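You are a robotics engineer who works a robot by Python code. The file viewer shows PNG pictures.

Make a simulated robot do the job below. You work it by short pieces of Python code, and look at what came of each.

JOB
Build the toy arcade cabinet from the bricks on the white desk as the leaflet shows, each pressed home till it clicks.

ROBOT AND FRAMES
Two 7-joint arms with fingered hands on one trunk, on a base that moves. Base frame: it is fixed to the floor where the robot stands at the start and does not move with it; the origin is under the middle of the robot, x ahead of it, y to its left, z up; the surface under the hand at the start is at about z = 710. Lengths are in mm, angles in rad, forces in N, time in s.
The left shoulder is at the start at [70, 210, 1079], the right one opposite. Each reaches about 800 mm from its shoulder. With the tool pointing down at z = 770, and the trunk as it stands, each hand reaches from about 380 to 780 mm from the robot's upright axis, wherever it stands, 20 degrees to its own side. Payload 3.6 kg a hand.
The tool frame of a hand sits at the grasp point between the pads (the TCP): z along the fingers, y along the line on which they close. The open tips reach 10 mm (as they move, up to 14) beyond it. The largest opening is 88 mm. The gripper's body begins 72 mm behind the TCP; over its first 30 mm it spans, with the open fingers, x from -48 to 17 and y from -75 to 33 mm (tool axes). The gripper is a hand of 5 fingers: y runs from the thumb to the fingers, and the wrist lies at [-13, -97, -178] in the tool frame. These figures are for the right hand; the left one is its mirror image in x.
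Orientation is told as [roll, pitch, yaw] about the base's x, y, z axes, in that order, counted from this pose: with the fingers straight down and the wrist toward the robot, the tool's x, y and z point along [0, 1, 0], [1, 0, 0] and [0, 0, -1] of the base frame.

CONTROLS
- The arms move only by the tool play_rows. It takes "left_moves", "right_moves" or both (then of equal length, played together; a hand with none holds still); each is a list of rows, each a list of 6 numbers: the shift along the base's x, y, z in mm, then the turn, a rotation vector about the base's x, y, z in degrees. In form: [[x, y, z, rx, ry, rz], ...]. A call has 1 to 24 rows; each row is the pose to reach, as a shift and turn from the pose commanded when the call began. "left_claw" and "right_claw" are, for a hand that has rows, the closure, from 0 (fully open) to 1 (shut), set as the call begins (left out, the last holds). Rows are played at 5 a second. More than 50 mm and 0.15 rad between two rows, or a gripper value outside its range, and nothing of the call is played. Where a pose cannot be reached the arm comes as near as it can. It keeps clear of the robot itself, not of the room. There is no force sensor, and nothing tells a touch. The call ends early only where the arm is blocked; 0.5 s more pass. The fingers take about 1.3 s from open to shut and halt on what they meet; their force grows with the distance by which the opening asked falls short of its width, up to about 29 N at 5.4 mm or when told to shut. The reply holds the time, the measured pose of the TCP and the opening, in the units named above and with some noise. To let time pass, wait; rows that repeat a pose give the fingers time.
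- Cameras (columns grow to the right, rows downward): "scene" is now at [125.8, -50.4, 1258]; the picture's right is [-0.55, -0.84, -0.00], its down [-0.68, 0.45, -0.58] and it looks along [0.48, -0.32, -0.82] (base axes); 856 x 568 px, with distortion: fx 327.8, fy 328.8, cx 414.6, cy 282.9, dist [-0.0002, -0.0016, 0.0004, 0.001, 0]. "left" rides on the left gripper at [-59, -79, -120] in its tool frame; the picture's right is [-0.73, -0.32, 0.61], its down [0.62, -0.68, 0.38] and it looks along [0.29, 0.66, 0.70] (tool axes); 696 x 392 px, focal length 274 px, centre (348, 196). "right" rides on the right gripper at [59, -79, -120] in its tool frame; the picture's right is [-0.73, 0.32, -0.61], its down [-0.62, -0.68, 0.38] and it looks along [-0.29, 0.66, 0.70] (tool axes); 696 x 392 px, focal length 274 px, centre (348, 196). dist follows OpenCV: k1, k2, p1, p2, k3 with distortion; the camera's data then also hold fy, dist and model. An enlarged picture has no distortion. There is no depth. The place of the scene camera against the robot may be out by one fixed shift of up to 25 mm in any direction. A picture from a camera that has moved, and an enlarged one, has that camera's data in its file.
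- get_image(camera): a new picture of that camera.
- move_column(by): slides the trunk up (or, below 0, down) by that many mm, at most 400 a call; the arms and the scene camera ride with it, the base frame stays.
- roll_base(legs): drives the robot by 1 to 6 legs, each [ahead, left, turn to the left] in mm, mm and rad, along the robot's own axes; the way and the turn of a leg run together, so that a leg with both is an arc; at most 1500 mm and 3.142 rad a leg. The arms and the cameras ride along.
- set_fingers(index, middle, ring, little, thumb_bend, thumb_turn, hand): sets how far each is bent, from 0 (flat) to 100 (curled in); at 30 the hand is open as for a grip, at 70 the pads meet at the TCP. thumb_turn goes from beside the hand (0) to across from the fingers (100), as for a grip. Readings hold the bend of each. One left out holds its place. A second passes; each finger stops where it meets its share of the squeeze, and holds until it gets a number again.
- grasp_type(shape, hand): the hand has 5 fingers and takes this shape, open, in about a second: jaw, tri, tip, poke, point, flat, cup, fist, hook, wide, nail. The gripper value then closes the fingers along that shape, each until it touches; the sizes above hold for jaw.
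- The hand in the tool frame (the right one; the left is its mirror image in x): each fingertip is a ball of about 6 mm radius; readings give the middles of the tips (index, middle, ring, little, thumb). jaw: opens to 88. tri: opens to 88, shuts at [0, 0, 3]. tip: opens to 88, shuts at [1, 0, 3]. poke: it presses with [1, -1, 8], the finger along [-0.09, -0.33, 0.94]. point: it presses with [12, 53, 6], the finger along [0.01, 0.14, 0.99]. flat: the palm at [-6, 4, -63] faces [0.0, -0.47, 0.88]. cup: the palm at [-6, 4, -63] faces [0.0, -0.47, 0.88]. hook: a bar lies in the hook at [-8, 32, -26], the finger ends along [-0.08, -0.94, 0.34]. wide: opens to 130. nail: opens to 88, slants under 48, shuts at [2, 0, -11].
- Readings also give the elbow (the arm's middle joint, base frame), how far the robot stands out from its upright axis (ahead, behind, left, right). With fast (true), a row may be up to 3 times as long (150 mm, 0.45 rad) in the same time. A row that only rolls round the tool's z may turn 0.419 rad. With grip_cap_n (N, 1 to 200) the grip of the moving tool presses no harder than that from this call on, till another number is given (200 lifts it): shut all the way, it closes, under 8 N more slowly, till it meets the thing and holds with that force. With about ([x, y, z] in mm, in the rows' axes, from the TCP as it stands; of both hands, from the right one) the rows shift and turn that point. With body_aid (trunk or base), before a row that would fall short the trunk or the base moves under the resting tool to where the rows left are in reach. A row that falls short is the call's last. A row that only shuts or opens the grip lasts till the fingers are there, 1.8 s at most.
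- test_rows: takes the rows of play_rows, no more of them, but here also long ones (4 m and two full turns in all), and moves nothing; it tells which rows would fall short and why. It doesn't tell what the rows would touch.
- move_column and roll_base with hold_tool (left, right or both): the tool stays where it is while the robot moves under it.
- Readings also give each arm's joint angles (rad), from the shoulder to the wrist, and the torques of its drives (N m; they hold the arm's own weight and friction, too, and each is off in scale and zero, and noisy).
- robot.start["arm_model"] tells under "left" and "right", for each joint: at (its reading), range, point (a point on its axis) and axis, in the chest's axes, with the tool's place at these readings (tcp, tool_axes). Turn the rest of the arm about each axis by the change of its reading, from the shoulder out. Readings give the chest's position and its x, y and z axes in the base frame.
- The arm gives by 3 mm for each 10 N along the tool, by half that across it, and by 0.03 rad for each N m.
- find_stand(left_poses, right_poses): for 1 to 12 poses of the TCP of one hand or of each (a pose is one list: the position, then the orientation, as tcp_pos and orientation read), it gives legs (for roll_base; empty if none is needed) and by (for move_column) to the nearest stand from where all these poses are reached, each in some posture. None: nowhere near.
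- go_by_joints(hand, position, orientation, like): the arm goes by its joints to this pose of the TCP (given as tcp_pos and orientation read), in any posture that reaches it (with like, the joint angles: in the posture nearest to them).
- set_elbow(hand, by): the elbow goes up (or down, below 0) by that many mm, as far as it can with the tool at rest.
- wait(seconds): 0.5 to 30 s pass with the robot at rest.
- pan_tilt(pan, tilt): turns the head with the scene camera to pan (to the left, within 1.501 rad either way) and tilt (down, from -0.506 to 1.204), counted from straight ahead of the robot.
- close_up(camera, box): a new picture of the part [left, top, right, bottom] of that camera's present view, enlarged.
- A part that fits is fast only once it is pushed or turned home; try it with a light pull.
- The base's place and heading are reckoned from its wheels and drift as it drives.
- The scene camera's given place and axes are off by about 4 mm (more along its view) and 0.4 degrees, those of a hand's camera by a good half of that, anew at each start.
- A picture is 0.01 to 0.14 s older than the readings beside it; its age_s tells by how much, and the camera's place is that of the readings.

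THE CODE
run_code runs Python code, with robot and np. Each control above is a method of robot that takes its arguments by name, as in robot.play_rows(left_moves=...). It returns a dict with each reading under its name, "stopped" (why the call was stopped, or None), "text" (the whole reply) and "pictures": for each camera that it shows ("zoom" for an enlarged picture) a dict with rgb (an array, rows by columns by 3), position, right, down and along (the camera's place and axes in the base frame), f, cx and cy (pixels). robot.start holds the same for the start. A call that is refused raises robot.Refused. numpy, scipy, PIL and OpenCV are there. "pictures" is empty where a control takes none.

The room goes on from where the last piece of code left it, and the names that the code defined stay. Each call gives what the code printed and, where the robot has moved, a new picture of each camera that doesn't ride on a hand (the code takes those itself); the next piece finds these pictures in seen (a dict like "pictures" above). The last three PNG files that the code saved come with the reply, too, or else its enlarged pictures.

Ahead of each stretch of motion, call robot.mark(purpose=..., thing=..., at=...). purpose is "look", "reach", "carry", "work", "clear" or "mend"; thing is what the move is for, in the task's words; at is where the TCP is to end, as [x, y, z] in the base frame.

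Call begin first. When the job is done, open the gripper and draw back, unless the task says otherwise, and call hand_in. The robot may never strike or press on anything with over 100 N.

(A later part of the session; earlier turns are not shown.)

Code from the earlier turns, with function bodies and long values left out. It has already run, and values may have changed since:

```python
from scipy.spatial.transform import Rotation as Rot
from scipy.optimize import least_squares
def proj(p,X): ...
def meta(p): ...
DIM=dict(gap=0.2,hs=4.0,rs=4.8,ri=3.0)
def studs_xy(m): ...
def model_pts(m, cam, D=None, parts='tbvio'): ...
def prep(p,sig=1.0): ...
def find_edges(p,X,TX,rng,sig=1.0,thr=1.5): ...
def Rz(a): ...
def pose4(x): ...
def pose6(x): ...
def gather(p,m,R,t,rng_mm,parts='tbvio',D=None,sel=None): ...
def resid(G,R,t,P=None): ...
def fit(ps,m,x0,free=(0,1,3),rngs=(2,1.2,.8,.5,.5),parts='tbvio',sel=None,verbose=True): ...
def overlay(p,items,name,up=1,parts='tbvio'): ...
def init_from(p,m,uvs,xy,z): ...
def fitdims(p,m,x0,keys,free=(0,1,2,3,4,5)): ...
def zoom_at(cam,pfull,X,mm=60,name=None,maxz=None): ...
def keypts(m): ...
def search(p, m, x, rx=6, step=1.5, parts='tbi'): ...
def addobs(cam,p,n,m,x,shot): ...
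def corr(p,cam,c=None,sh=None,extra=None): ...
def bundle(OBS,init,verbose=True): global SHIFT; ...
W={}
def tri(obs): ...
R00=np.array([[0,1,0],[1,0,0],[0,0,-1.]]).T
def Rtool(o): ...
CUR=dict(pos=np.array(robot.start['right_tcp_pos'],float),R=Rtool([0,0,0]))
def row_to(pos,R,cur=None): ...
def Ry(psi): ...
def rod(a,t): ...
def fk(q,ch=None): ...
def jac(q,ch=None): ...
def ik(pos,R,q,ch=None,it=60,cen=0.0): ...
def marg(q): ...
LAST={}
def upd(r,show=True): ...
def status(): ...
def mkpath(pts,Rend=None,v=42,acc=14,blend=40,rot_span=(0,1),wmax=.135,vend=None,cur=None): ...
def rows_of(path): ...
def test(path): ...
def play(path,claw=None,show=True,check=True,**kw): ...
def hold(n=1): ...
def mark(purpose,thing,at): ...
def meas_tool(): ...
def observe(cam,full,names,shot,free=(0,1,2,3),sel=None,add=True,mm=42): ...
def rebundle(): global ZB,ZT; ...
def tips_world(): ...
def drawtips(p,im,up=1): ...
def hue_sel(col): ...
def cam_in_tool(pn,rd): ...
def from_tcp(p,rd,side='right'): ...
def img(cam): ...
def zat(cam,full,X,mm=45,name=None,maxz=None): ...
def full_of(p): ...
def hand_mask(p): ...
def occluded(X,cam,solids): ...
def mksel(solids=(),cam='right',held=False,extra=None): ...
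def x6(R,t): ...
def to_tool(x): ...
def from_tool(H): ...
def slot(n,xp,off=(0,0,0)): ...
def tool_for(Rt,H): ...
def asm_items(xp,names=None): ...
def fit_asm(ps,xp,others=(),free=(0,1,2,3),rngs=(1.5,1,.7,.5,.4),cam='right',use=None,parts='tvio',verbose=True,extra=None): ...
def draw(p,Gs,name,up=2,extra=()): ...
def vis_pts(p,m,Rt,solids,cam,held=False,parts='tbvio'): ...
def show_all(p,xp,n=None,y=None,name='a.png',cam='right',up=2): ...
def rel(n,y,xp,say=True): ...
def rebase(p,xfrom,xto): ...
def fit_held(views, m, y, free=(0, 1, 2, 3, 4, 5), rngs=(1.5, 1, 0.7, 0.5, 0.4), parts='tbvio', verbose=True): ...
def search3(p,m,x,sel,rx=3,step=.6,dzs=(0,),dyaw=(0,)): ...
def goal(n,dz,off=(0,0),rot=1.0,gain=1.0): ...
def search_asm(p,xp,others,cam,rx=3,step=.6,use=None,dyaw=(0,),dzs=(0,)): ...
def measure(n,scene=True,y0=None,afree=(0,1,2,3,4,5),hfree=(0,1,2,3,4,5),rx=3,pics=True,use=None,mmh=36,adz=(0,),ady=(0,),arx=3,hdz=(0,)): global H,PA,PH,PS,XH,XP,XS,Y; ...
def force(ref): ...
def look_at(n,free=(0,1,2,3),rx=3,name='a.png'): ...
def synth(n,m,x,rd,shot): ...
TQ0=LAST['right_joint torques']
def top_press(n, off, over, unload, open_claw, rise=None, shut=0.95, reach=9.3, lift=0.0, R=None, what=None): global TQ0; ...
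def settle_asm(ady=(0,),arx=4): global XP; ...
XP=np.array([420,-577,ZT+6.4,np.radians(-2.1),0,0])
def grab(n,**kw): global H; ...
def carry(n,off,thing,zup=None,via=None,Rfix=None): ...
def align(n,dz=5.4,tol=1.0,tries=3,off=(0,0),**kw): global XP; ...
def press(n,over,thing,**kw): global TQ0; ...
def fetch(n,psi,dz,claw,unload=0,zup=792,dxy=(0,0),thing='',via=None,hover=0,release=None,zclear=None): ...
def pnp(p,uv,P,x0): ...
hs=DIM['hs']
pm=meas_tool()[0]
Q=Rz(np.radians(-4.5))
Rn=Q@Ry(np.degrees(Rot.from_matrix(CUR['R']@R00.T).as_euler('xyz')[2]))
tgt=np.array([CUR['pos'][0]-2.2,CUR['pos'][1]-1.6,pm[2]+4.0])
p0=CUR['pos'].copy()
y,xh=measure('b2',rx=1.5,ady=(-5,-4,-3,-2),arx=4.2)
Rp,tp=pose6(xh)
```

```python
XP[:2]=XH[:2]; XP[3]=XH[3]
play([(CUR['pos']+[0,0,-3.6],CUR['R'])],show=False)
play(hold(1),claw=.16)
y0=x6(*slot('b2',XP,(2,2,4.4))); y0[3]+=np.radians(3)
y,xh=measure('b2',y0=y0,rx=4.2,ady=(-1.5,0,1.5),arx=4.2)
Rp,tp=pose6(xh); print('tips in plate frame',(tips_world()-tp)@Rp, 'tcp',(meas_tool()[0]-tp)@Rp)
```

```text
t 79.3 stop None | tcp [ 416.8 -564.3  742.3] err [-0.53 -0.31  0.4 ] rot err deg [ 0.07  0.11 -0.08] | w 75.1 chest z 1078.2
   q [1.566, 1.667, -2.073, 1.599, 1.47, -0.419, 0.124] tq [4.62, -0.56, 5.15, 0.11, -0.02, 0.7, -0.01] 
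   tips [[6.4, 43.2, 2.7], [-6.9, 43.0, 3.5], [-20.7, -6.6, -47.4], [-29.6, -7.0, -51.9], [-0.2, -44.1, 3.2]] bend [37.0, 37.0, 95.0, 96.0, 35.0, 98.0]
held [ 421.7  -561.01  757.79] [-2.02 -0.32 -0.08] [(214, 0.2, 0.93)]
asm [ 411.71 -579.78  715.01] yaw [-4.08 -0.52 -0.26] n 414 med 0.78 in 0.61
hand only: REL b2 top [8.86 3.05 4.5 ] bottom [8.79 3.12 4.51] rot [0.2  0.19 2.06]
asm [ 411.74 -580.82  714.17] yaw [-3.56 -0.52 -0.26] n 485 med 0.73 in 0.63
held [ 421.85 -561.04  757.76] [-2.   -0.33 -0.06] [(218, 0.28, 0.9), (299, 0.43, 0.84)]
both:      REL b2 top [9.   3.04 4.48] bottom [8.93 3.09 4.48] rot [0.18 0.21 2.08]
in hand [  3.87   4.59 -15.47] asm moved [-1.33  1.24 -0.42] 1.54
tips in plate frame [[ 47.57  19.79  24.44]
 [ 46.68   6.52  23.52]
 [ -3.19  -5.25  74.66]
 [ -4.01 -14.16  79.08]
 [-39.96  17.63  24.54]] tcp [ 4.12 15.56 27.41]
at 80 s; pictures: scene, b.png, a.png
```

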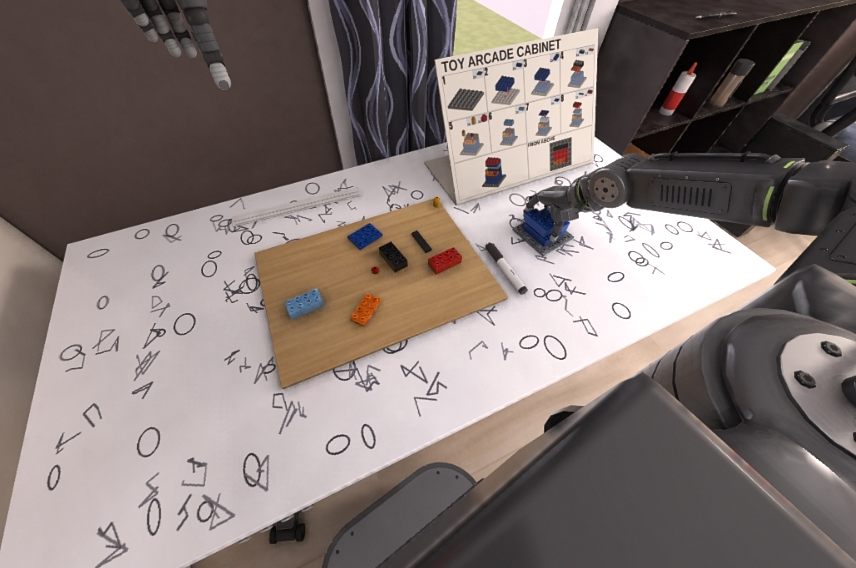

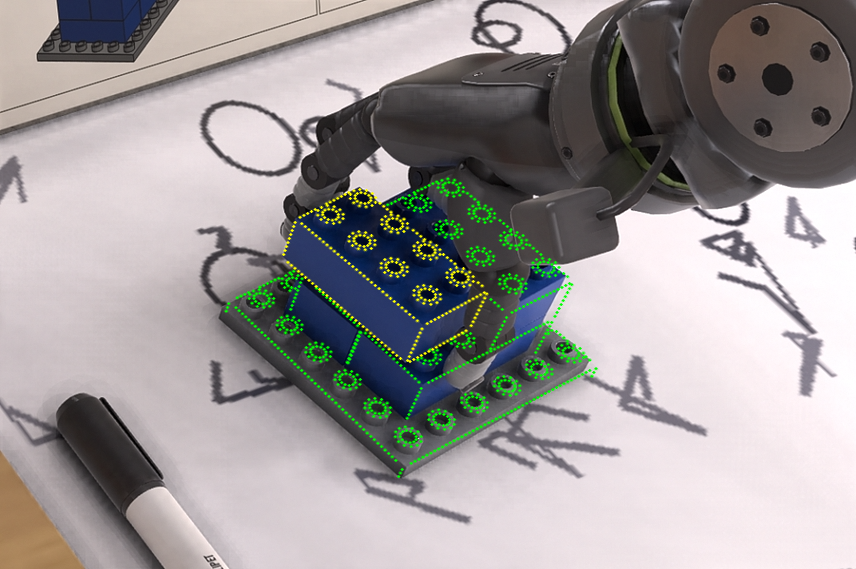

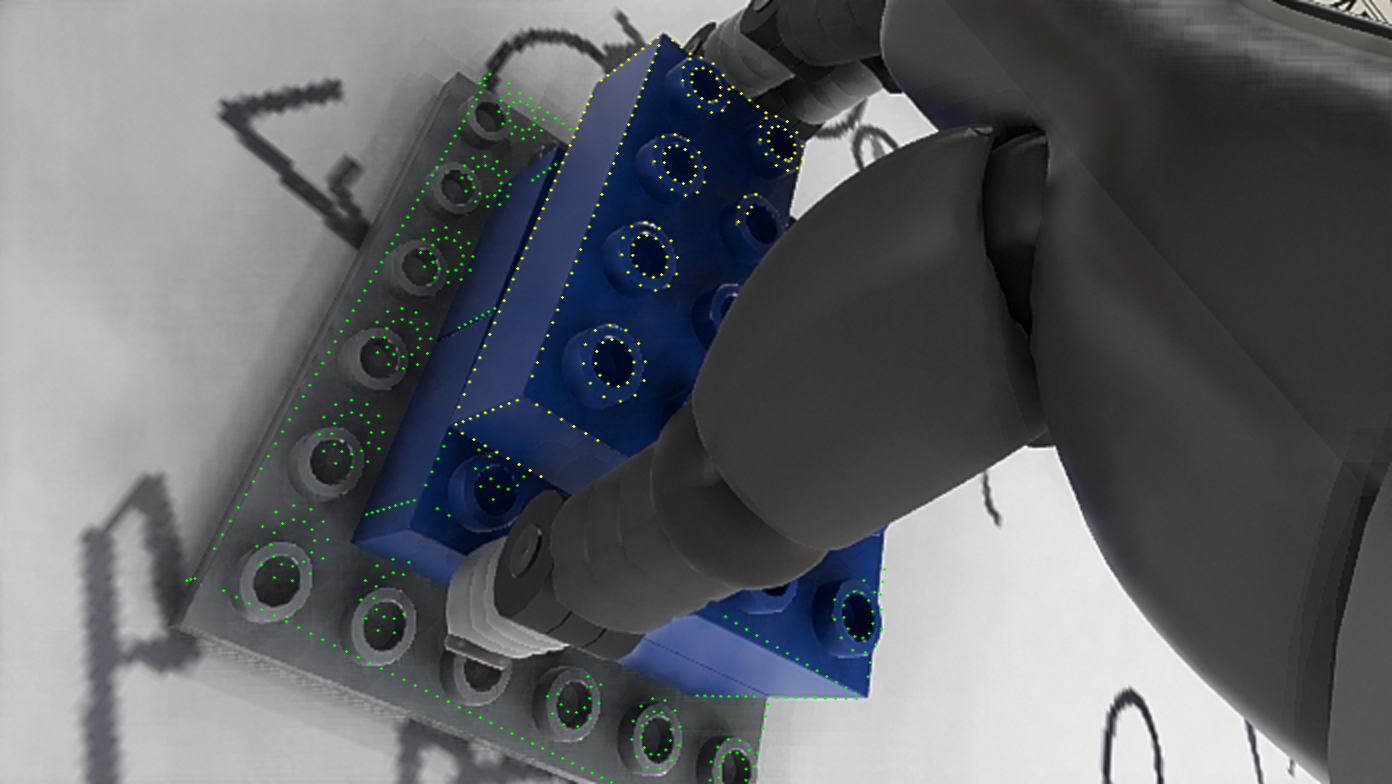

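```python
xp=pnp(PA,np.array([(275,582),(384,626),(573,703),(657,737),(328,459),(374,357),(420,265),(458,186),(490,118)])/2,[(-40,40,hs),(-40,24,hs),(-40,-8,hs),(-40,-24,hs),(-24,40,hs),(-8,40,hs),(8,40,hs),(24,40,hs),(40,40,hs)],XP)
XP[:2]=xp[:2]; XP[3]=xp[3]
y,xh=measure('b2',y0=Y,rx=1.2,ady=(-1,0,1),arx=2.4)
Rp,tp=pose6(xh); print('tips in plate frame',(tips_world()-tp)@Rp, 'tcp',(meas_tool()[0]-tp)@Rp, np.degrees(LAST['right_orientation']))
```

```text
pnp [ 409.39 -576.86  716.16] [-0.21 -0.39 -0.45] 1.6719359002602516
held [ 421.52 -561.1   758.22] [-1.77 -0.32  0.04] [(225, 0.21, 0.89)]
asm [ 411.96 -577.7   714.87] yaw [ 0.5  -0.11 -0.21] n 516 med 0.72 in 0.65
hand only: REL b2 top [9.87 0.44 4.94] bottom [9.79 0.36 4.94] rot [-0.22  0.25 -2.27]
asm [ 412.91 -577.63  715.43] yaw [-0.49 -0.11 -0.21] n 649 med 0.43 in 0.87
held [ 422.16 -561.49  757.38] [-1.57 -0.15 -0.43] [(223, 0.22, 0.91), (212, 0.72, 0.68)]
both:      REL b2 top [10.5   0.04  4.1 ] bottom [10.58  0.02  4.11] rot [-0.04 -0.22 -2.07]
in hand [  3.46   4.95 -15.09] asm moved [ 2.56 -0.84 -0.56] 0.72
tips in plate frame [[ 48.71  14.02  24.5 ]
 [ 46.78   0.87  23.67]
 [ -3.92  -6.51  74.83]
 [ -5.45 -15.29  79.31]
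 [-38.7   18.87  24.5 ]] tcp [ 5.06 13.3  27.44] [ 0.06  0.11 -6.99]
at 80 s; pictures: b.png, a.png
```

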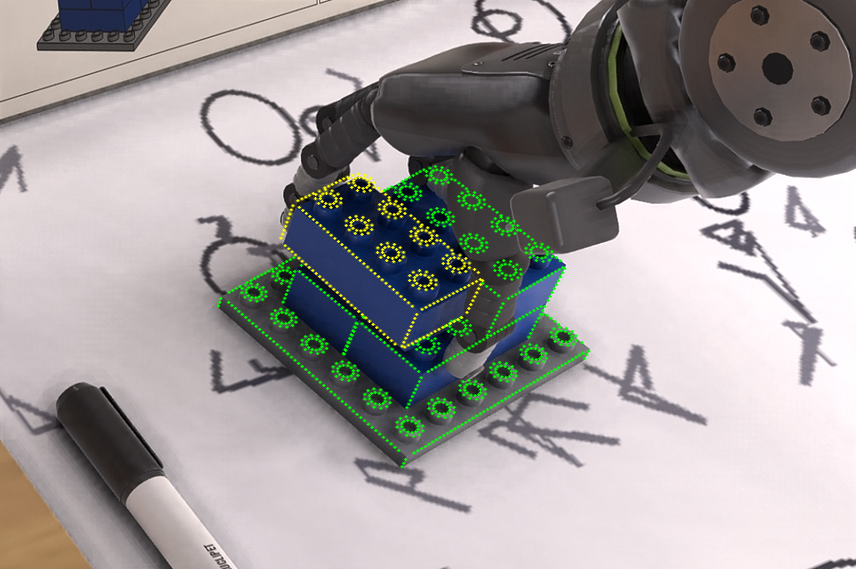

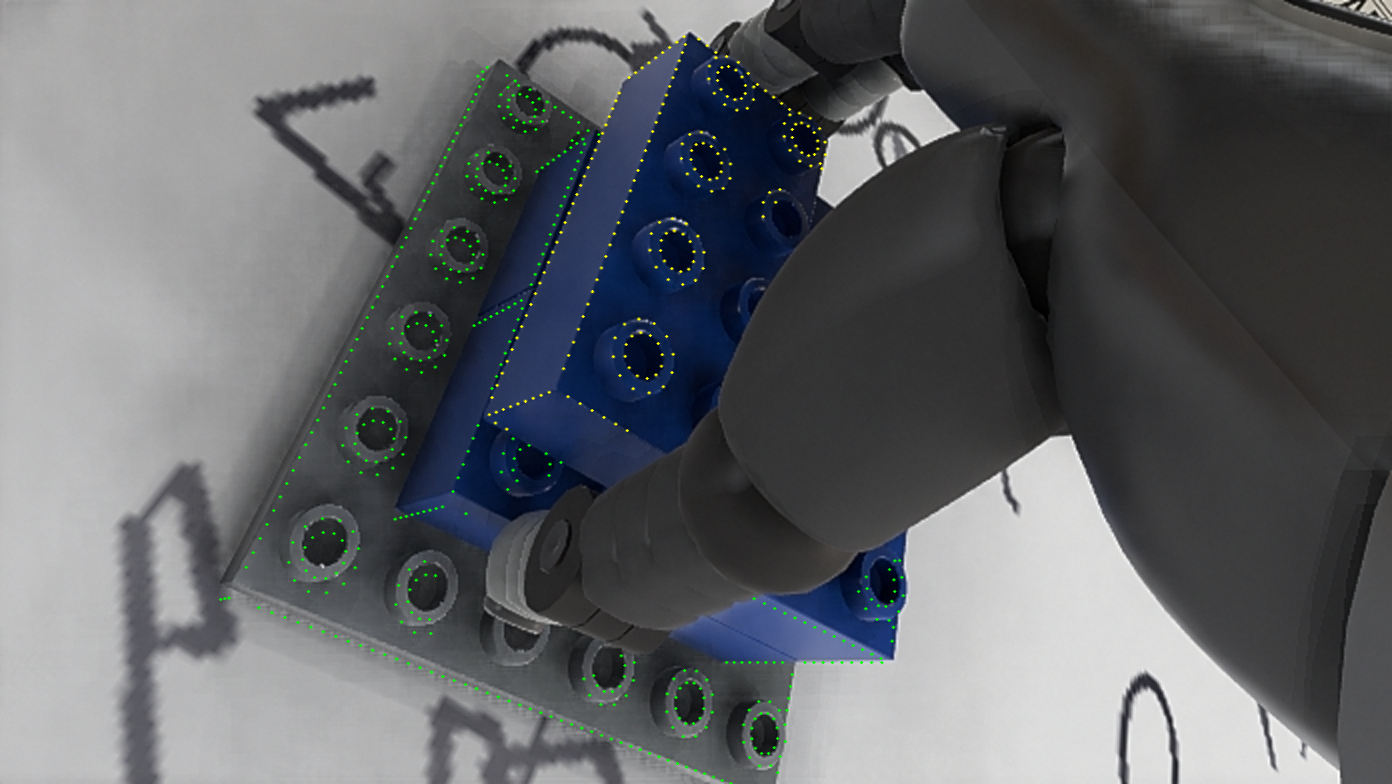

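```python
xp=pnp(PA,np.array([(324,543),(427,588),(608,667),(688,703),(763,735),(376,428),(421,330),(459,245),(494,168),(526,103)])/2,[(-40,40,hs),(-40,24,hs),(-40,-8,hs),(-40,-24,hs),(-40,-40,hs),(-24,40,hs),(-8,40,hs),(8,40,hs),(24,40,hs),(40,40,hs)],XP)
XP[:2]=xp[:2]; XP[3]=xp[3]
y,xh=measure('b2',y0=Y,rx=1.2,ady=(-1,0,1),arx=3,adz=(0,1))
Rp,tp=pose6(xh); print('tips in plate frame',(tips_world()-tp)@Rp, 'tcp',(meas_tool()[0]-tp)@Rp, np.degrees(LAST['right_orientation']))
```

```text
pnp [ 411.84 -576.86  716.22] [-0.58  0.94  1.21] 0.5249511233242146
held [ 421.86 -561.31  757.8 ] [-1.67 -0.25 -0.2 ] [(219, 0.18, 0.91)]
asm [ 412.39 -577.52  716.06] yaw [-0.72  0.1   0.09] n 663 med 0.31 in 0.96
hand only: REL b2 top [9.2  0.4  3.33] bottom [9.3  0.28 3.33] rot [-0.34 -0.29 -0.94]
asm [ 412.3  -576.78  716.13] yaw [-0.58  0.1   0.09] n 648 med 0.45 in 0.89
held [ 421.12 -560.88  758.73] [-1.82 -0.38  0.26] [(225, 0.25, 0.89), (304, 0.4, 0.94)]
both:      REL b2 top [8.46 0.82 4.25] bottom [8.4  0.66 4.25] rot [-0.49  0.16 -1.09]
in hand [  3.94   3.84 -16.43] asm moved [ 0.55 -0.66  0.63] -0.14
tips in plate frame [[ 47.85  14.96  23.51]
 [ 46.2    1.76  22.72]
 [ -4.6   -6.51  73.64]
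 [ -5.96 -15.31  78.14]
 [-39.65  17.93  23.04]] tcp [ 4.21 13.32 26.22] [ 0.06  0.11 -6.99]
at 80 s; pictures: b.png, a.png
```

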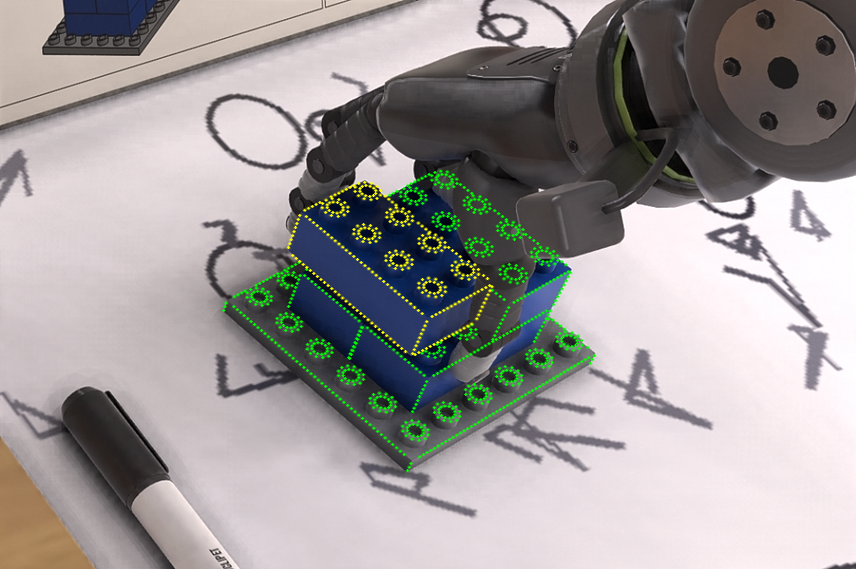

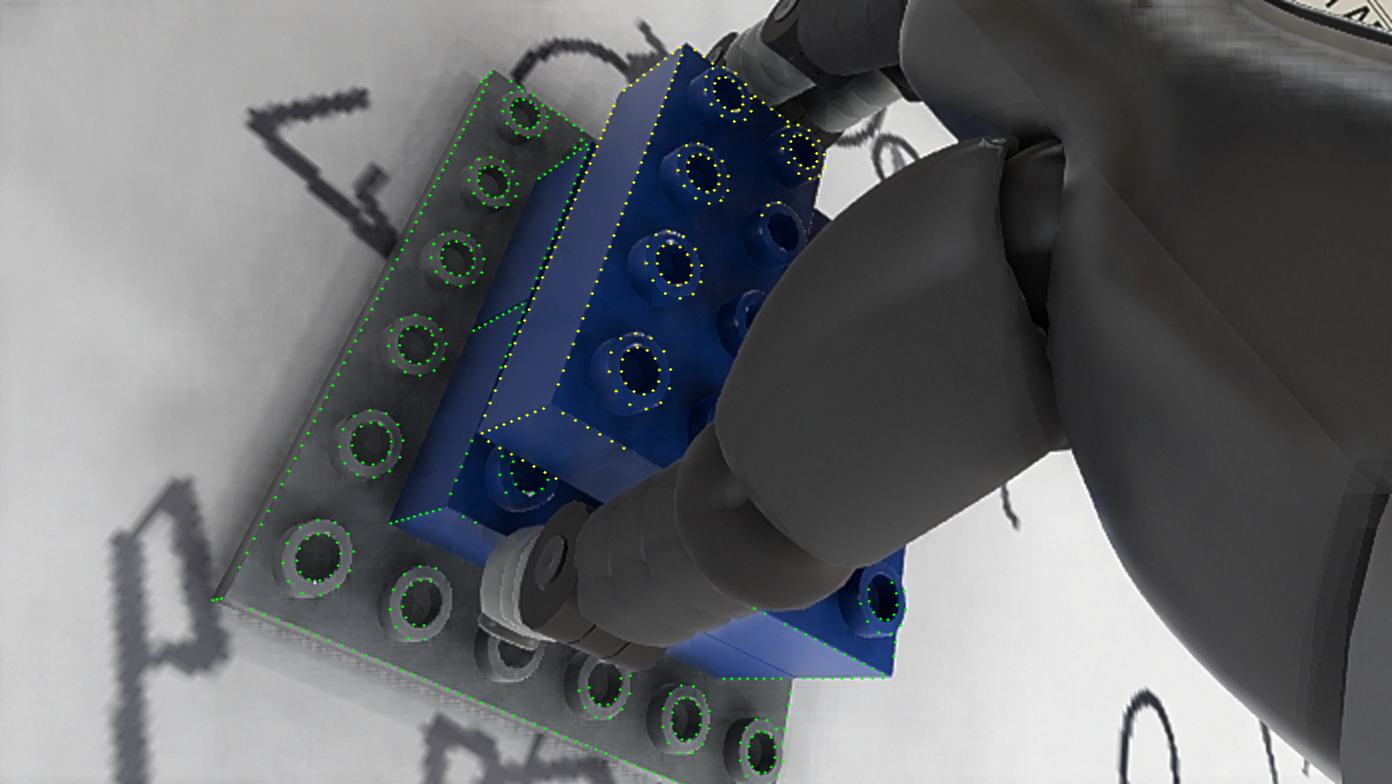

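```python
XP[:2]=XH[:2]; XP[3]=XH[3]
pm=meas_tool()[0]; g=CUR['pos']+(Y[:3]+[0,0,-4.5]-pm); Rn=Ry(np.degrees(Y[3])); print(g-CUR['pos'])
mark('mend','take the fourth blue brick again',g)
play(hold(1),claw=.03,show=False)
p0=CUR['pos'].copy(); play([(p0+(g-p0)*[.5,.4,.6],Rot.from_rotvec([0,0,np.radians(2.5)]).as_matrix()@CUR['R']),(g,Rn)],show=False)
play(hold(1),claw=1.0)
y,xh=measure('b2',y0=Y,rx=3,ady=(-2,-1,0,1,2),arx=3)
```

```text
[ 4.32  3.42 11.93]
t 83.7 stop None | tcp [ 421.1 -561.4  753.9] err [-0.55 -0.83  0.07] rot err deg [-0.12 -0.17  0.16] | w 55.2 chest z 1078.2
   q [1.583, 1.67, -2.049, 1.587, 1.627, -0.454, -0.103] tq [4.58, -0.1, 5.45, 0.39, 0.02, 0.7, 0.03] 
   tips [[6.7, 33.5, 3.0], [-8.0, 34.3, 3.1], [-21.4, -5.6, -51.6], [-29.7, -6.9, -56.8], [-0.2, -34.7, 2.9]] bend [44.0, 44.0, 99.0, 100.0, 48.0, 99.0]
held [ 420.86 -562.12  757.83] [-2.37 -0.72  0.05] [(193, 0.18, 0.93)]
asm [ 411.64 -578.26  715.66] yaw [-0.75  0.13  0.18] n 733 med 0.31 in 0.94
hand only: REL b2 top [8.87 0.36 3.77] bottom [8.92 0.07 3.77] rot [-0.85 -0.16 -1.63]
asm [ 412.54 -577.07  715.94] yaw [-0.67  0.13  0.18] n 710 med 0.41 in 0.88
held [ 420.32 -561.85  758.5 ] [-2.47 -0.78  0.4 ] [(191, 0.23, 0.92), (289, 0.32, 0.96)]
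both:      REL b2 top [8.33 0.62 4.43] bottom [8.26 0.31 4.43] rot [-0.92  0.19 -1.73]
in hand [-0.48 -0.75 -4.6 ] asm moved [-0.74 -0.75  0.23] -0.02
at 84 s; pictures: scene, b.png, a.png
```

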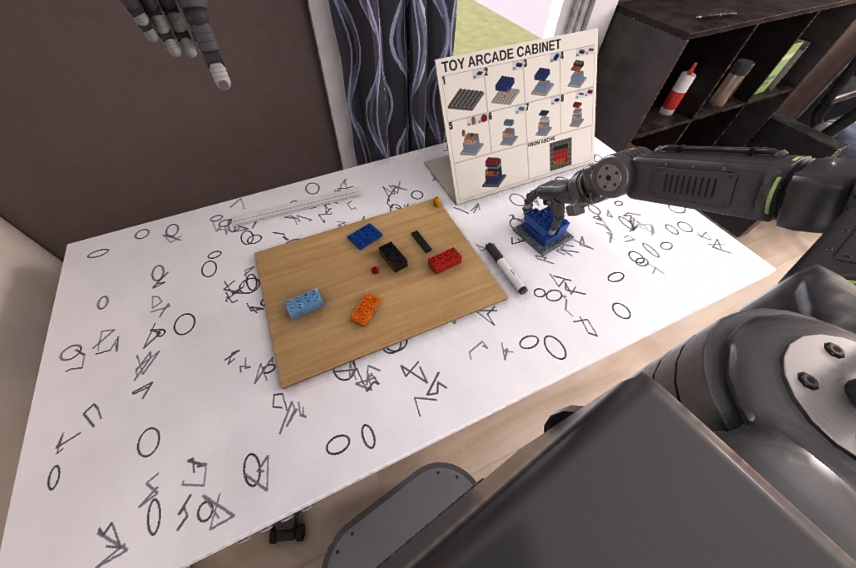

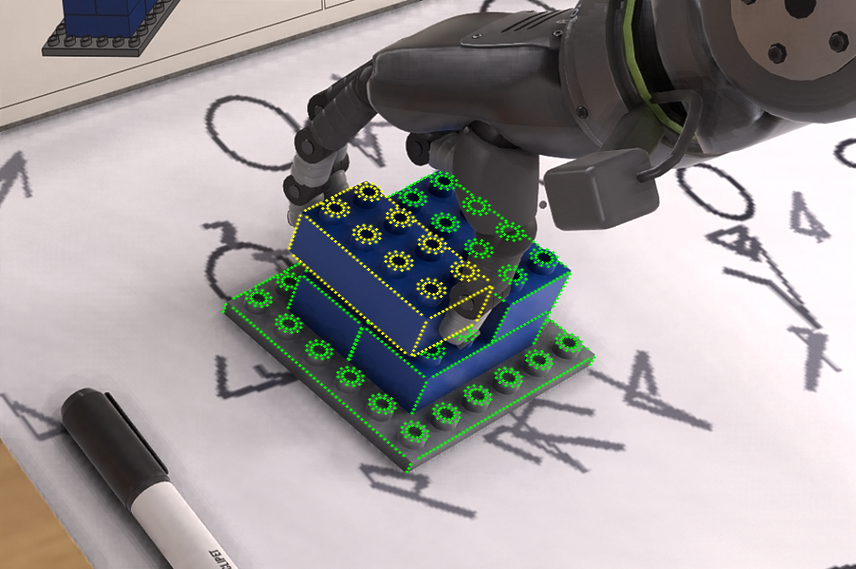

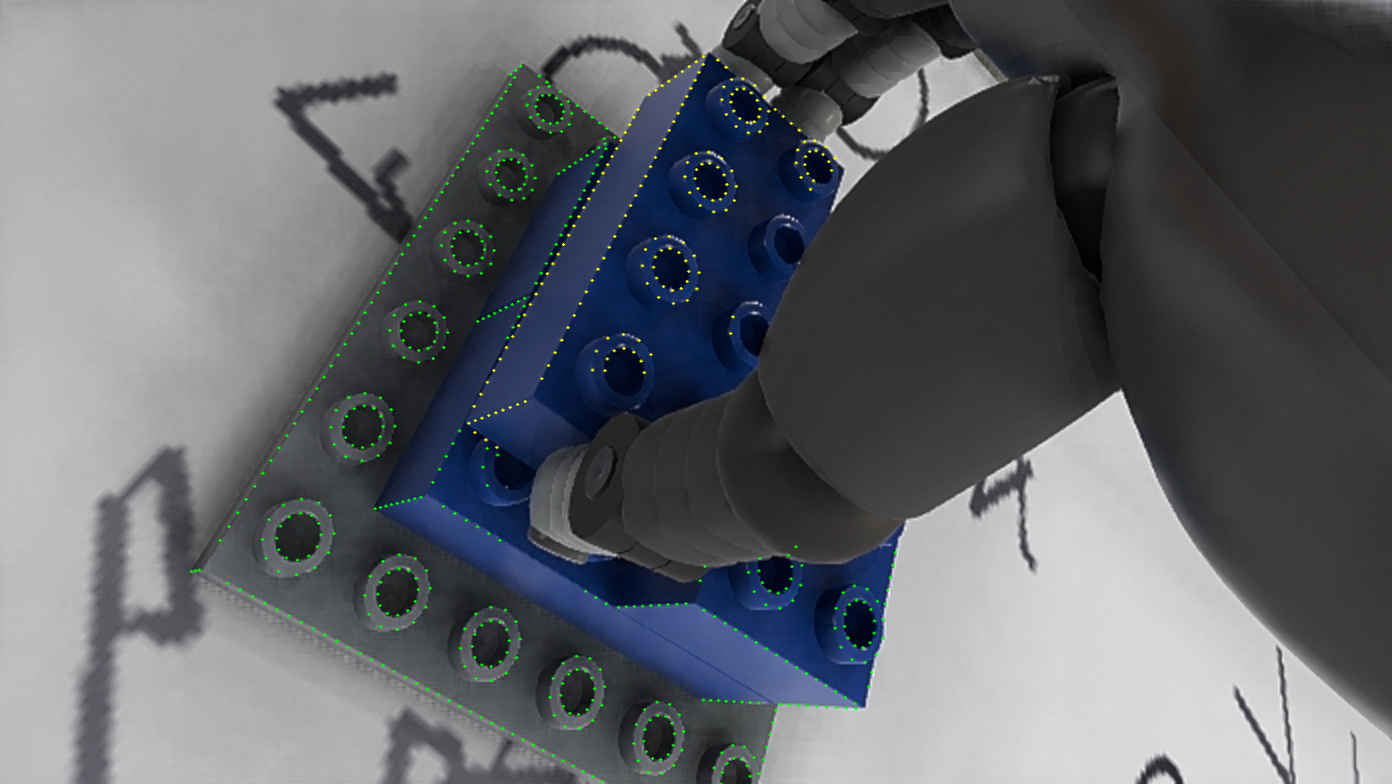

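```python
XP[:2]=XH[:2]; XP[3]=XH[3]
pos,R=goal('b2',6.2,(0,.5)); p0=CUR['pos'].copy(); print(pos-p0)
mark('mend','line the fourth blue brick up on its studs',pos)
play([(p0+[0,1.2,3],R),(p0+(pos-p0)*[.6,0,0]+[0,1.4,3],R),(pos,R)],show=False)
y,xh=measure('b2',pics=False,ady=(-1.5,0,1.5))
d,db,rv=rel('b2',Y,XH,False)
ok=(np.linalg.norm(db[:2])<1.0 and abs(rv[2])<1) or align('b2',dz=5.6,ady=(-1,0,1))
if ok: press('b2',2.5,'fourth blue brick')
```

```text
[-8.32  0.08  1.81]
held [ 413.76 -561.85  759.59] [-0.72  0.56  0.01] [(196, 0.14, 0.96)]
asm [ 412.79 -577.38  715.18] yaw [-0.83  0.19  0.16] n 722 med 0.31 in 0.93
hand only: REL b2 top [ 0.62 -0.32  5.96] bottom [ 0.67 -0.19  5.96] rot [ 0.38 -0.14  0.11]
asm [ 412.09 -576.54  716.46] yaw [-0.63  0.19  0.16] n 677 med 0.39 in 0.9
held [ 413.47 -561.73  759.93] [-0.78  0.54  0.15] [(195, 0.17, 0.96), (293, 0.35, 0.96)]
both:      REL b2 top [ 0.33 -0.2   6.3 ] bottom [ 0.33 -0.08  6.3 ] rot [0.35 0.   0.05]
in hand [-0.44 -0.71 -4.55] asm moved [ 1.14  0.88 -0.24] -0.08
[-0.35  0.11 -8.8 ]
t 86.0 stop None | tcp [ 411.9 -560.5  752.5] err [-1.08 -0.13  5.66] rot err deg [ 0.16 -0.44 -0.02] | w 49.8 chest z 1079.8
   q [1.58, 1.688, -2.059, 1.576, 1.758, -0.445, -0.25] tq [-0.35, -0.58, 0.53, 0.53, -0.16, -0.81, -0.06] 
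   tips [[6.7, 33.5, 3.0], [-8.0, 34.3, 3.1], [-21.0, -4.4, -54.8], [-30.9, -5.7, -59.5], [0.1, -36.5, 3.3]] bend [44.0, 45.0, 100.0, 100.0, 49.0, 99.0]
F [ -0.8    0.85 -12.01]
held [ 411.04 -561.04  757.96] [-0.69 -0.51 -0.06] [(196, 0.16, 0.95)]
asm [ 411.67 -577.78  715.37] yaw [-0.73  0.04 -0.06] n 713 med 0.3 in 0.94
hand only: REL b2 top [-0.8   0.76  4.18] bottom [-0.8   0.58  4.18] rot [-0.55 -0.    0.04]
asm [ 412.71 -577.23  715.75] yaw [-0.53  0.04 -0.06] n 633 med 0.35 in 0.9
held [ 410.98 -561.01  758.03] [-0.73 -0.5  -0.02] [(195, 0.17, 0.95), (294, 0.29, 0.96)]
both:      REL b2 top [-0.87  0.79  4.25] bottom [-0.88  0.61  4.25] rot [-0.54  0.04  0.  ]
in hand [-0.41 -0.86 -5.55] asm moved [ 0.03  0.48 -0.06] 0.02
at 86 s; pictures: scene, b.png, a.png
```

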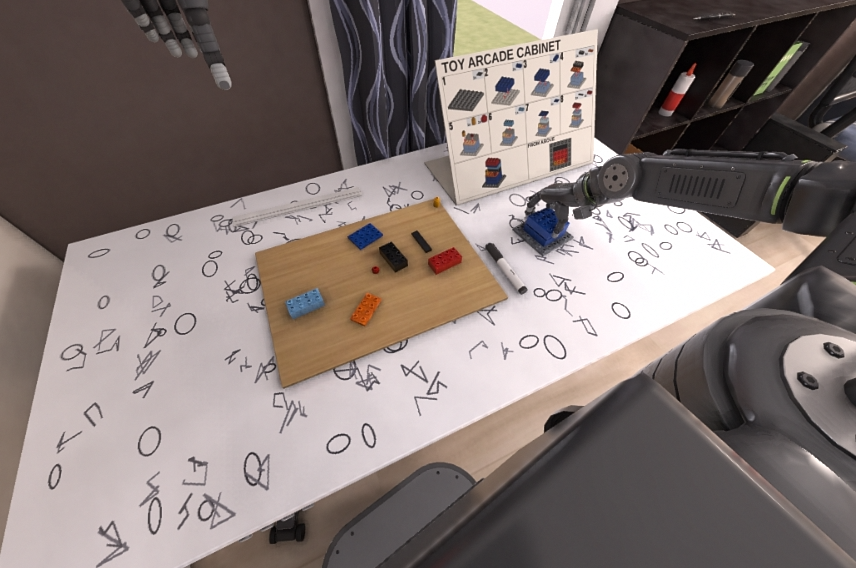

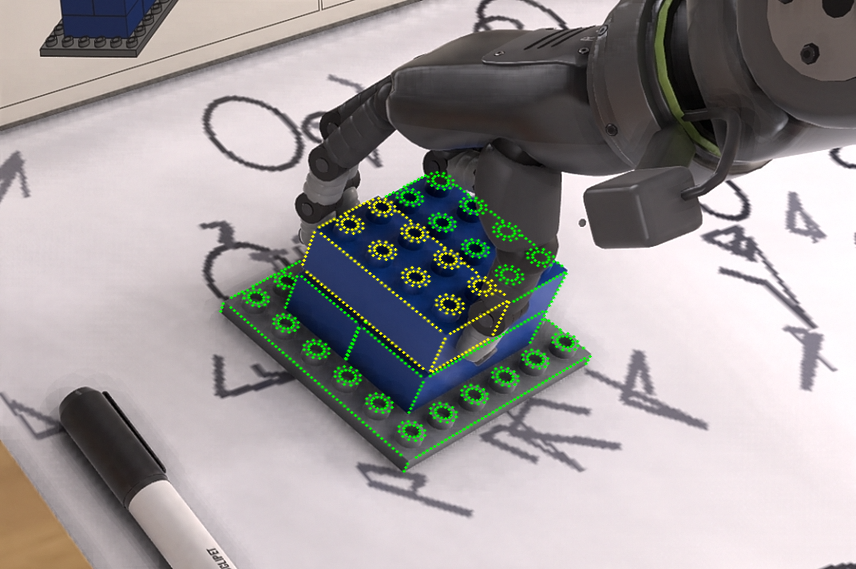

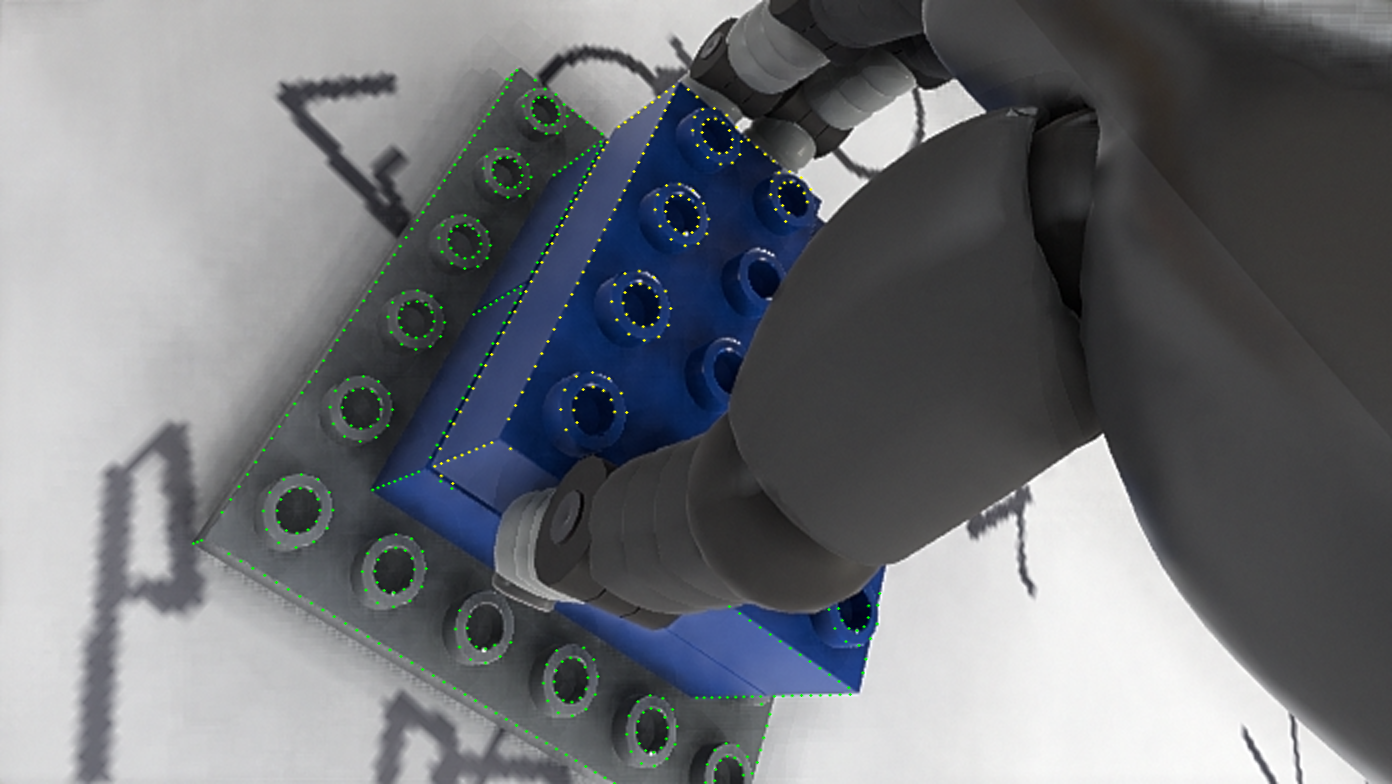

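```python
def slide_in(n,ease,push,extra=1.0,**kw):
    d,db,rv=rel(n,Y,XH,False); e=-(pose6(XH)[0]@np.r_[db[:2],0]); e=e*(1+extra/np.linalg.norm(e))
    R=Rz(np.radians(-rv[2]))@CUR['R'] if (abs(rv[2])>.4 and not W[n][0]['rnd']) else CUR['R']
    p0=CUR['pos'].copy(); print('slide',e)
    play([(p0+[0,0,ease],CUR['R']),(p0+e*.5+[0,0,ease],R),(p0+e+[0,0,ease-.5],R),(p0+e+[0,0,ease-push],R)]); print('F',force(TQ0))
    return measure(n,hdz=(0,-1.3),ady=(-1,0,1),**kw)
y,xh=slide_in('b2',3.5,4.0,pics=False)
```

```text
slide [ 1.69 -1.19  0.  ]
t 87.1 stop None | tcp [ 414.4 -561.2  752.2] err [-0.26  0.36  5.86] rot err deg [ 0.28 -0.33 -0.02] | w 53.2 chest z 1077.7
   q [1.576, 1.676, -2.059, 1.562, 1.773, -0.445, -0.26] tq [1.04, -1.3, 1.86, 0.1, -0.2, 0.05, -0.09] 
   tips [[6.7, 33.2, 2.6], [-6.6, 32.5, 3.1], [-21.0, -4.4, -54.8], [-30.9, -5.7, -59.5], [-0.1, -37.3, 3.2]] bend [45.0, 46.0, 100.0, 100.0, 49.0, 99.0]
F [  2.78  -0.64 -11.47]
held [ 412.32 -561.49  758.07] [-0.73 -0.51  0.03] [(197, 0.19, 0.94)]
asm [ 413.01 -578.25  715.35] yaw [-0.77  0.07 -0.02] n 713 med 0.32 in 0.95
hand only: REL b2 top [-0.9   0.79  4.31] bottom [-0.92  0.6   4.31] rot [-0.58  0.04  0.04]
asm [ 413.29 -577.47  716.05] yaw [-0.54  0.07 -0.02] n 661 med 0.37 in 0.9
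held [ 412.39 -561.54  757.97] [-0.74 -0.45 -0.08] [(197, 0.17, 0.94), (296, 0.3, 0.96)]
both:      REL b2 top [-0.83  0.75  4.2 ] bottom [-0.81  0.58  4.2 ] rot [-0.52 -0.06  0.03]
in hand [-0.22 -1.96 -5.79] asm moved [ 1.37  0.02 -0.08] -0.02
at 87 s; pictures: scene, a.png
```

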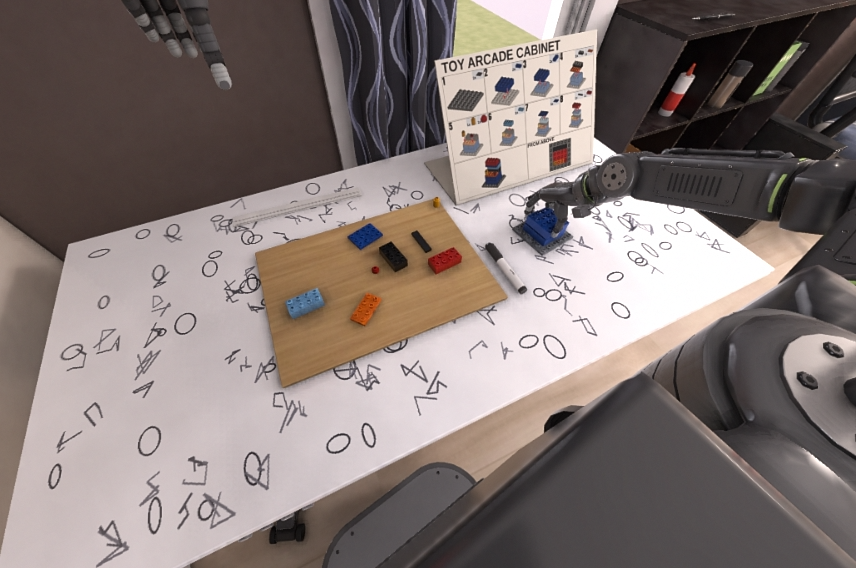

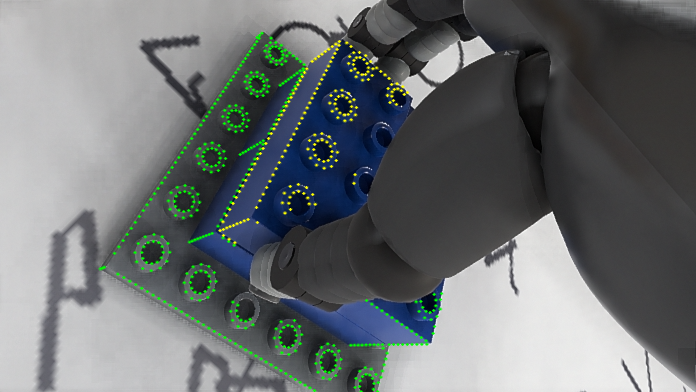

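```python
XP[:2]=XH[:2]; XP[3]=XH[3]
p0=CUR['pos'].copy(); R=CUR['R']
play([(p0+[0,0,5],R),(p0+[0,-.2,9.5],R),(p0+[0,-.4,8.0],R)])
y,xh=measure('b2',pics=False)
```

```text
t 88.1 stop None | tcp [ 414.2 -562.4  755.1] err [-0.46 -0.44  0.76] rot err deg [ 0.22 -0.16  0.09] | w 49.7 chest z 1076.9
   q [1.576, 1.688, -2.044, 1.574, 1.756, -0.461, -0.246] tq [3.87, -0.41, 5.33, 0.1, 0.06, 0.84, -0.01] 
   tips [[8.1, 33.1, 2.7], [-6.6, 32.5, 3.1], [-21.0, -4.4, -54.8], [-31.2, -4.2, -59.1], [-2.2, -36.8, 2.2]] bend [45.0, 45.0, 100.0, 100.0, 50.0, 100.0]
held [ 412.6  -563.66  759.86] [2.03 0.27 0.02] [(194, 0.18, 0.96)]
asm [ 414.52 -580.81  714.58] yaw [-0.44  0.64  0.13] n 467 med 0.73 in 0.64
hand only: REL b2 top [-2.16  1.63  6.68] bottom [-2.12  1.51  6.68] rot [-0.37 -0.11  2.47]
asm [ 416.35 -582.51  714.16] yaw [0.81 0.64 0.13] n 554 med 0.65 in 0.73
held [ 412.45 -563.58  760.08] [1.96 0.24 0.22] [(194, 0.18, 0.94), (162, 0.67, 0.65)]
both:      REL b2 top [-2.31  1.71  6.89] bottom [-2.34  1.58  6.89] rot [-0.39  0.09  2.4 ]
in hand [-1.08 -1.72 -5.01] asm moved [ 1.51 -2.56 -0.84] 0.33
at 88 s; pictures: scene, a.png
```

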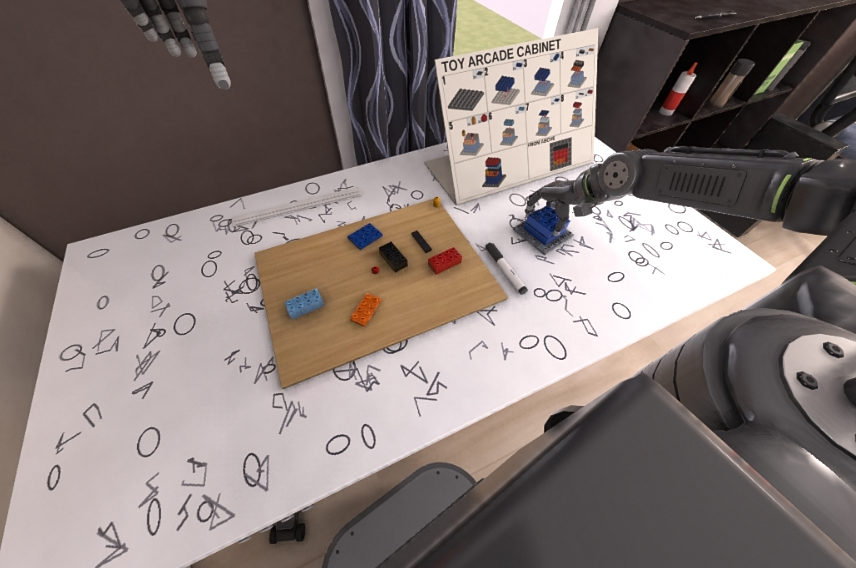

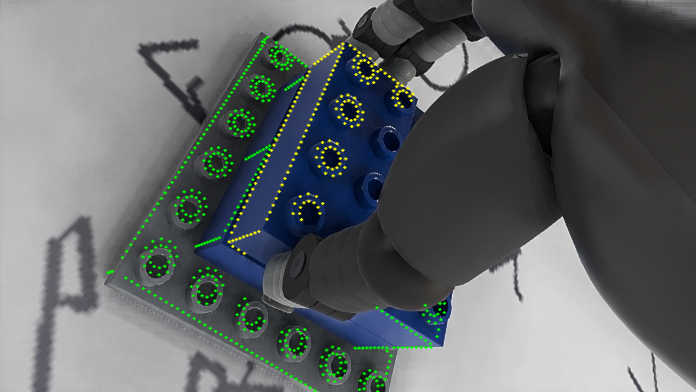

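```python
lib8=r'''
def grads(p,sig=1.2):
    k='_gr%.1f'%sig
    if k not in p:
        g=prep(p,sig); gy,gx=np.gradient(g,axis=(0,1)); p[k]=np.stack([(gx*gx).sum(-1),(gx*gy).sum(-1),(gy*gy).sum(-1)],-1).astype('float32')
    return p[k]
def grid_score(p,X,T,c,D,dyaw,dzs):
    G=grads(p); hh,ww=G.shape[:2]; best=(-1,)
    for da in dyaw:
        Q=Rz(np.radians(da)); Xa=(X-c)@Q.T+c; Ta=T@Q.T
        for dz in dzs:
            Xb=Xa+[0,0,dz]; uv=proj(p,Xb); tt=proj(p,Xb+.05*Ta)-uv; tt/=np.linalg.norm(tt,axis=1)[:,None]; nx,ny=-tt[:,1],tt[:,0]
            Jx=(proj(p,Xb+[1,0,0])-proj(p,Xb-[1,0,0]))/2; Jy=(proj(p,Xb+[0,1,0])-proj(p,Xb-[0,1,0]))/2
            q=uv[None]+D[:,0,None,None]*Jx[None]+D[:,1,None,None]*Jy[None]
            S=G[np.clip(np.round(q[...,1]).astype(int),0,hh-1),np.clip(np.round(q[...,0]).astype(int),0,ww-1)]
            al=np.sqrt(np.maximum(S[...,0]*nx*nx+2*S[...,1]*nx*ny+S[...,2]*ny*ny,0)); ac=np.sqrt(np.maximum(S[...,0]*ny*ny-2*S[...,1]*nx*ny+S[...,2]*nx*nx,0))
            s=(np.sqrt(np.minimum(al,9))-.5*np.sqrt(np.minimum(ac,9))).mean(1); k=s.argmax()
            if s[k]>best[0]: best=(s[k],np.array([D[k,0],D[k,1],dz,np.radians(da),0,0]))
    return best[1]
def mesh(r,st):
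    a=np.arange(-r,r+.01,st); return np.array([(i,j) for i in a for j in a])
def search_asm(p,xp,others,cam,rx=3,step=.5,use=None,dyaw=(0,),dzs=(0,)):
    x=np.array(xp,float); it=asm_items(x); XX=[];TT=[]
    for n,m,(R,t) in it:
        if use is not None and n not in use: continue
        P,T,K,ok=model_pts(m,R.T@(p['position']-t),None,'tvio'); X=P@R.T+t
        ok&=mksel([(mm,Rt) for nn,mm,Rt in it if nn!=n]+list(others),cam)(P,K,X,p); XX.append(X[ok]);TT.append(T[ok]@R.T)
    X=np.vstack(XX);T=np.vstack(TT); uv=proj(p,X); hh,ww=p['rgb'].shape[:2]; k=(uv[:,0]>10)&(uv[:,0]<ww-10)&(uv[:,1]>10)&(uv[:,1]<hh-10); X=X[k];T=T[k]
    if len(X)>600: k=np.linspace(0,len(X)-1,600).astype(int); X=X[k];T=T[k]
    if cam=='right': return x+grid_score(p,X,T,x[:3],mesh(max(rx,5.5),.5),np.arange(-5,5.1,.7),dzs if len(dzs)>1 else (-1,0,1))
    return x+grid_score(p,X,T,x[:3],mesh(3.6,.4),(-.4,0,.4),(0,))
def search3(p,m,x,sel,rx=3,step=.4,dzs=(0,),dyaw=(0,)):
    x=np.array(x,float); R,t=pose6(x); P,T,K,ok=model_pts(m,R.T@(p['position']-t),None,'tbvio'); X=P@R.T+t; ok&=sel(P,K,X,p)
    return x+grid_score(p,X[ok],T[ok]@R.T,t,mesh(max(rx,3.6),.4),(0,) if m['rnd'] else np.arange(-5,5.1,1),dzs)
'''
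open('lib8.py','w').write(lib8); exec(lib8)
import time; t0=time.time(); y,xh=measure('b2',pics=False); print(time.time()-t0)
```

```text
held [ 412.61 -563.67  759.86] [2.03 0.29 0.04] [(194, 0.18, 0.97)]
asm [ 412.86 -579.    718.31] yaw [1.94 0.85 0.14] n 710 med 0.3 in 0.97
hand only: REL b2 top [ 0.2  -0.06  2.92] bottom [ 0.22 -0.24  2.92] rot [-0.56 -0.07  0.08]
asm [ 414.05 -578.39  717.78] yaw [1.99 0.85 0.14] n 671 med 0.38 in 0.87
held [ 412.35 -563.55  760.19] [1.94 0.26 0.17] [(193, 0.17, 0.95), (300, 0.29, 0.96)]
both:      REL b2 top [-0.06  0.08  3.25] bottom [-0.08 -0.12  3.25] rot [-0.58  0.06  0.  ]
in hand [-1.05 -1.82 -5.13] asm moved [-0.16 -0.75  2.88] 2.71
14.564372777938843
at 88 s; pictures: a.png
```

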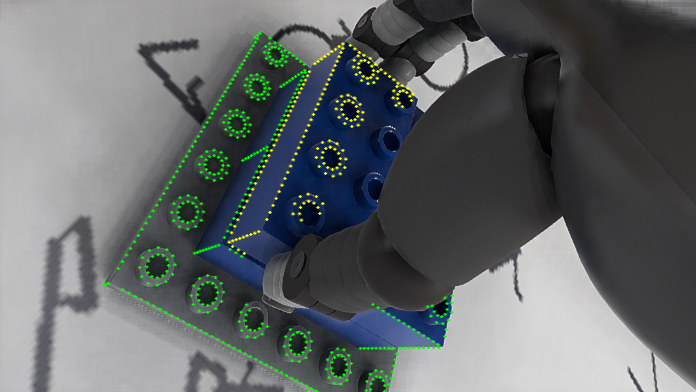

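```python
XP[:2]=XH[:2]; XP[3]=XH[3]
mark('work','set the cabinet down',CUR['pos']+[0,0,-4])
play([(CUR['pos']+[0,0,s],CUR['R']) for s in (-2.5,-4.5)],show=False)
def top_press(n,off,over,unload,open_claw,shut=.95,reach=9.6,lift=0.0,R=None,what=None,xp=None,gap=4.5):
    global TQ0
    m=W[n][0]; Rs,ts=slot(n,XP if xp is None else xp,(off[0],off[1],0)); R=CUR['R'] if R is None else R
    zc=ts[2]+(DIM['hs'] if m['studs'] else 0)+reach+lift
    mark('work',what or 'press the brick home from above',[ts[0],ts[1],zc])
    if unload>0:
        p0=CUR['pos'].copy(); play([(p0+[0,0,s*unload],CUR['R']) for s in (.55,1)],show=False)
    p0=CUR['pos'].copy(); top=np.array([ts[0],ts[1],zc+gap])
    play([(p0,CUR['R']),(p0+[0,0,(top[2]-p0[2])*.15],CUR['R']),(p0+[0,0,(top[2]-p0[2])*.6],CUR['R']),(np.array([p0[0],p0[1],top[2]]),CUR['R'])],claw=open_claw,show=False)
    p1=CUR['pos'].copy(); k=max(2,int(np.ceil((shut-open_claw)*1.3/.2)))
    rv=Rot.from_matrix(R@CUR['R'].T).as_rotvec(); R1=CUR['R'].copy()
    path=[(p1+(top-p1)*(i+1)/k,Rot.from_rotvec(rv*(i+1)/k).as_matrix()@R1) for i in range(k)]
    TQ0=LAST['right_joint torques']
    path+=[(np.array([top[0],top[1],z]),R) for z in (zc+2,zc-1,zc-over*.35,zc-over*.7,zc-over)]
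    play(path,claw=shut); print('F',force(TQ0))
top_press('b2',(-1.5,0),19,0,.09,lift=3.2,R=Ry(np.degrees(XP[3])),what='press the fourth blue brick home from above')
y,xh=measure('b2',y0=x6(*slot('b2',XP,(0,0,.5))),hdz=(0,1.5))
```

```text
t 93.7 stop None | tcp [ 414.7 -562.   766.8] err [ 3.88  1.06 14.82] rot err deg [-0.02 -1.03 -0.11] | w 7.5 chest z 1078.0
   q [1.566, 1.702, -2.007, 1.583, 1.765, -0.48, -0.297] tq [-6.57, 0.83, -6.42, 0.45, -0.69, -3.69, -0.3] 
   tips [[5.9, 5.5, 0.7], [-8.2, 5.1, 1.2], [-20.9, -5.8, -48.1], [-30.4, -7.6, -51.6], [0.2, -8.7, 1.9]] bend [71.0, 71.0, 96.0, 97.0, 68.0, 100.0]
F [ -4.15   0.84 -28.61]
held [ 414.48 -563.26  753.96] [ 0.43 -0.62 -0.21] [(235, 0.26, 0.8)]
asm [ 414.23 -578.98  715.76] yaw [ 0.36  0.09 -0.09] n 805 med 0.33 in 0.88
hand only: REL b2 top [ 0.41 -0.23 -0.22] bottom [ 0.45 -0.46 -0.22] rot [-0.71 -0.12  0.07]
asm [ 412.83 -577.71  716.05] yaw [ 0.55  0.09 -0.09] n 700 med 0.42 in 0.88
held [ 414.36 -563.19  754.23] [ 0.43 -0.58 -0.27] [(238, 0.27, 0.79), (236, 0.46, 0.86)]
both:      REL b2 top [ 0.29 -0.15  0.04] bottom [ 0.35 -0.38  0.04] rot [-0.68 -0.18  0.07]
in hand [-1.16 -0.6  12.57] asm moved [1.37 0.02 0.33] -1.58
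at 94 s; pictures: scene, b.png, a.png
```

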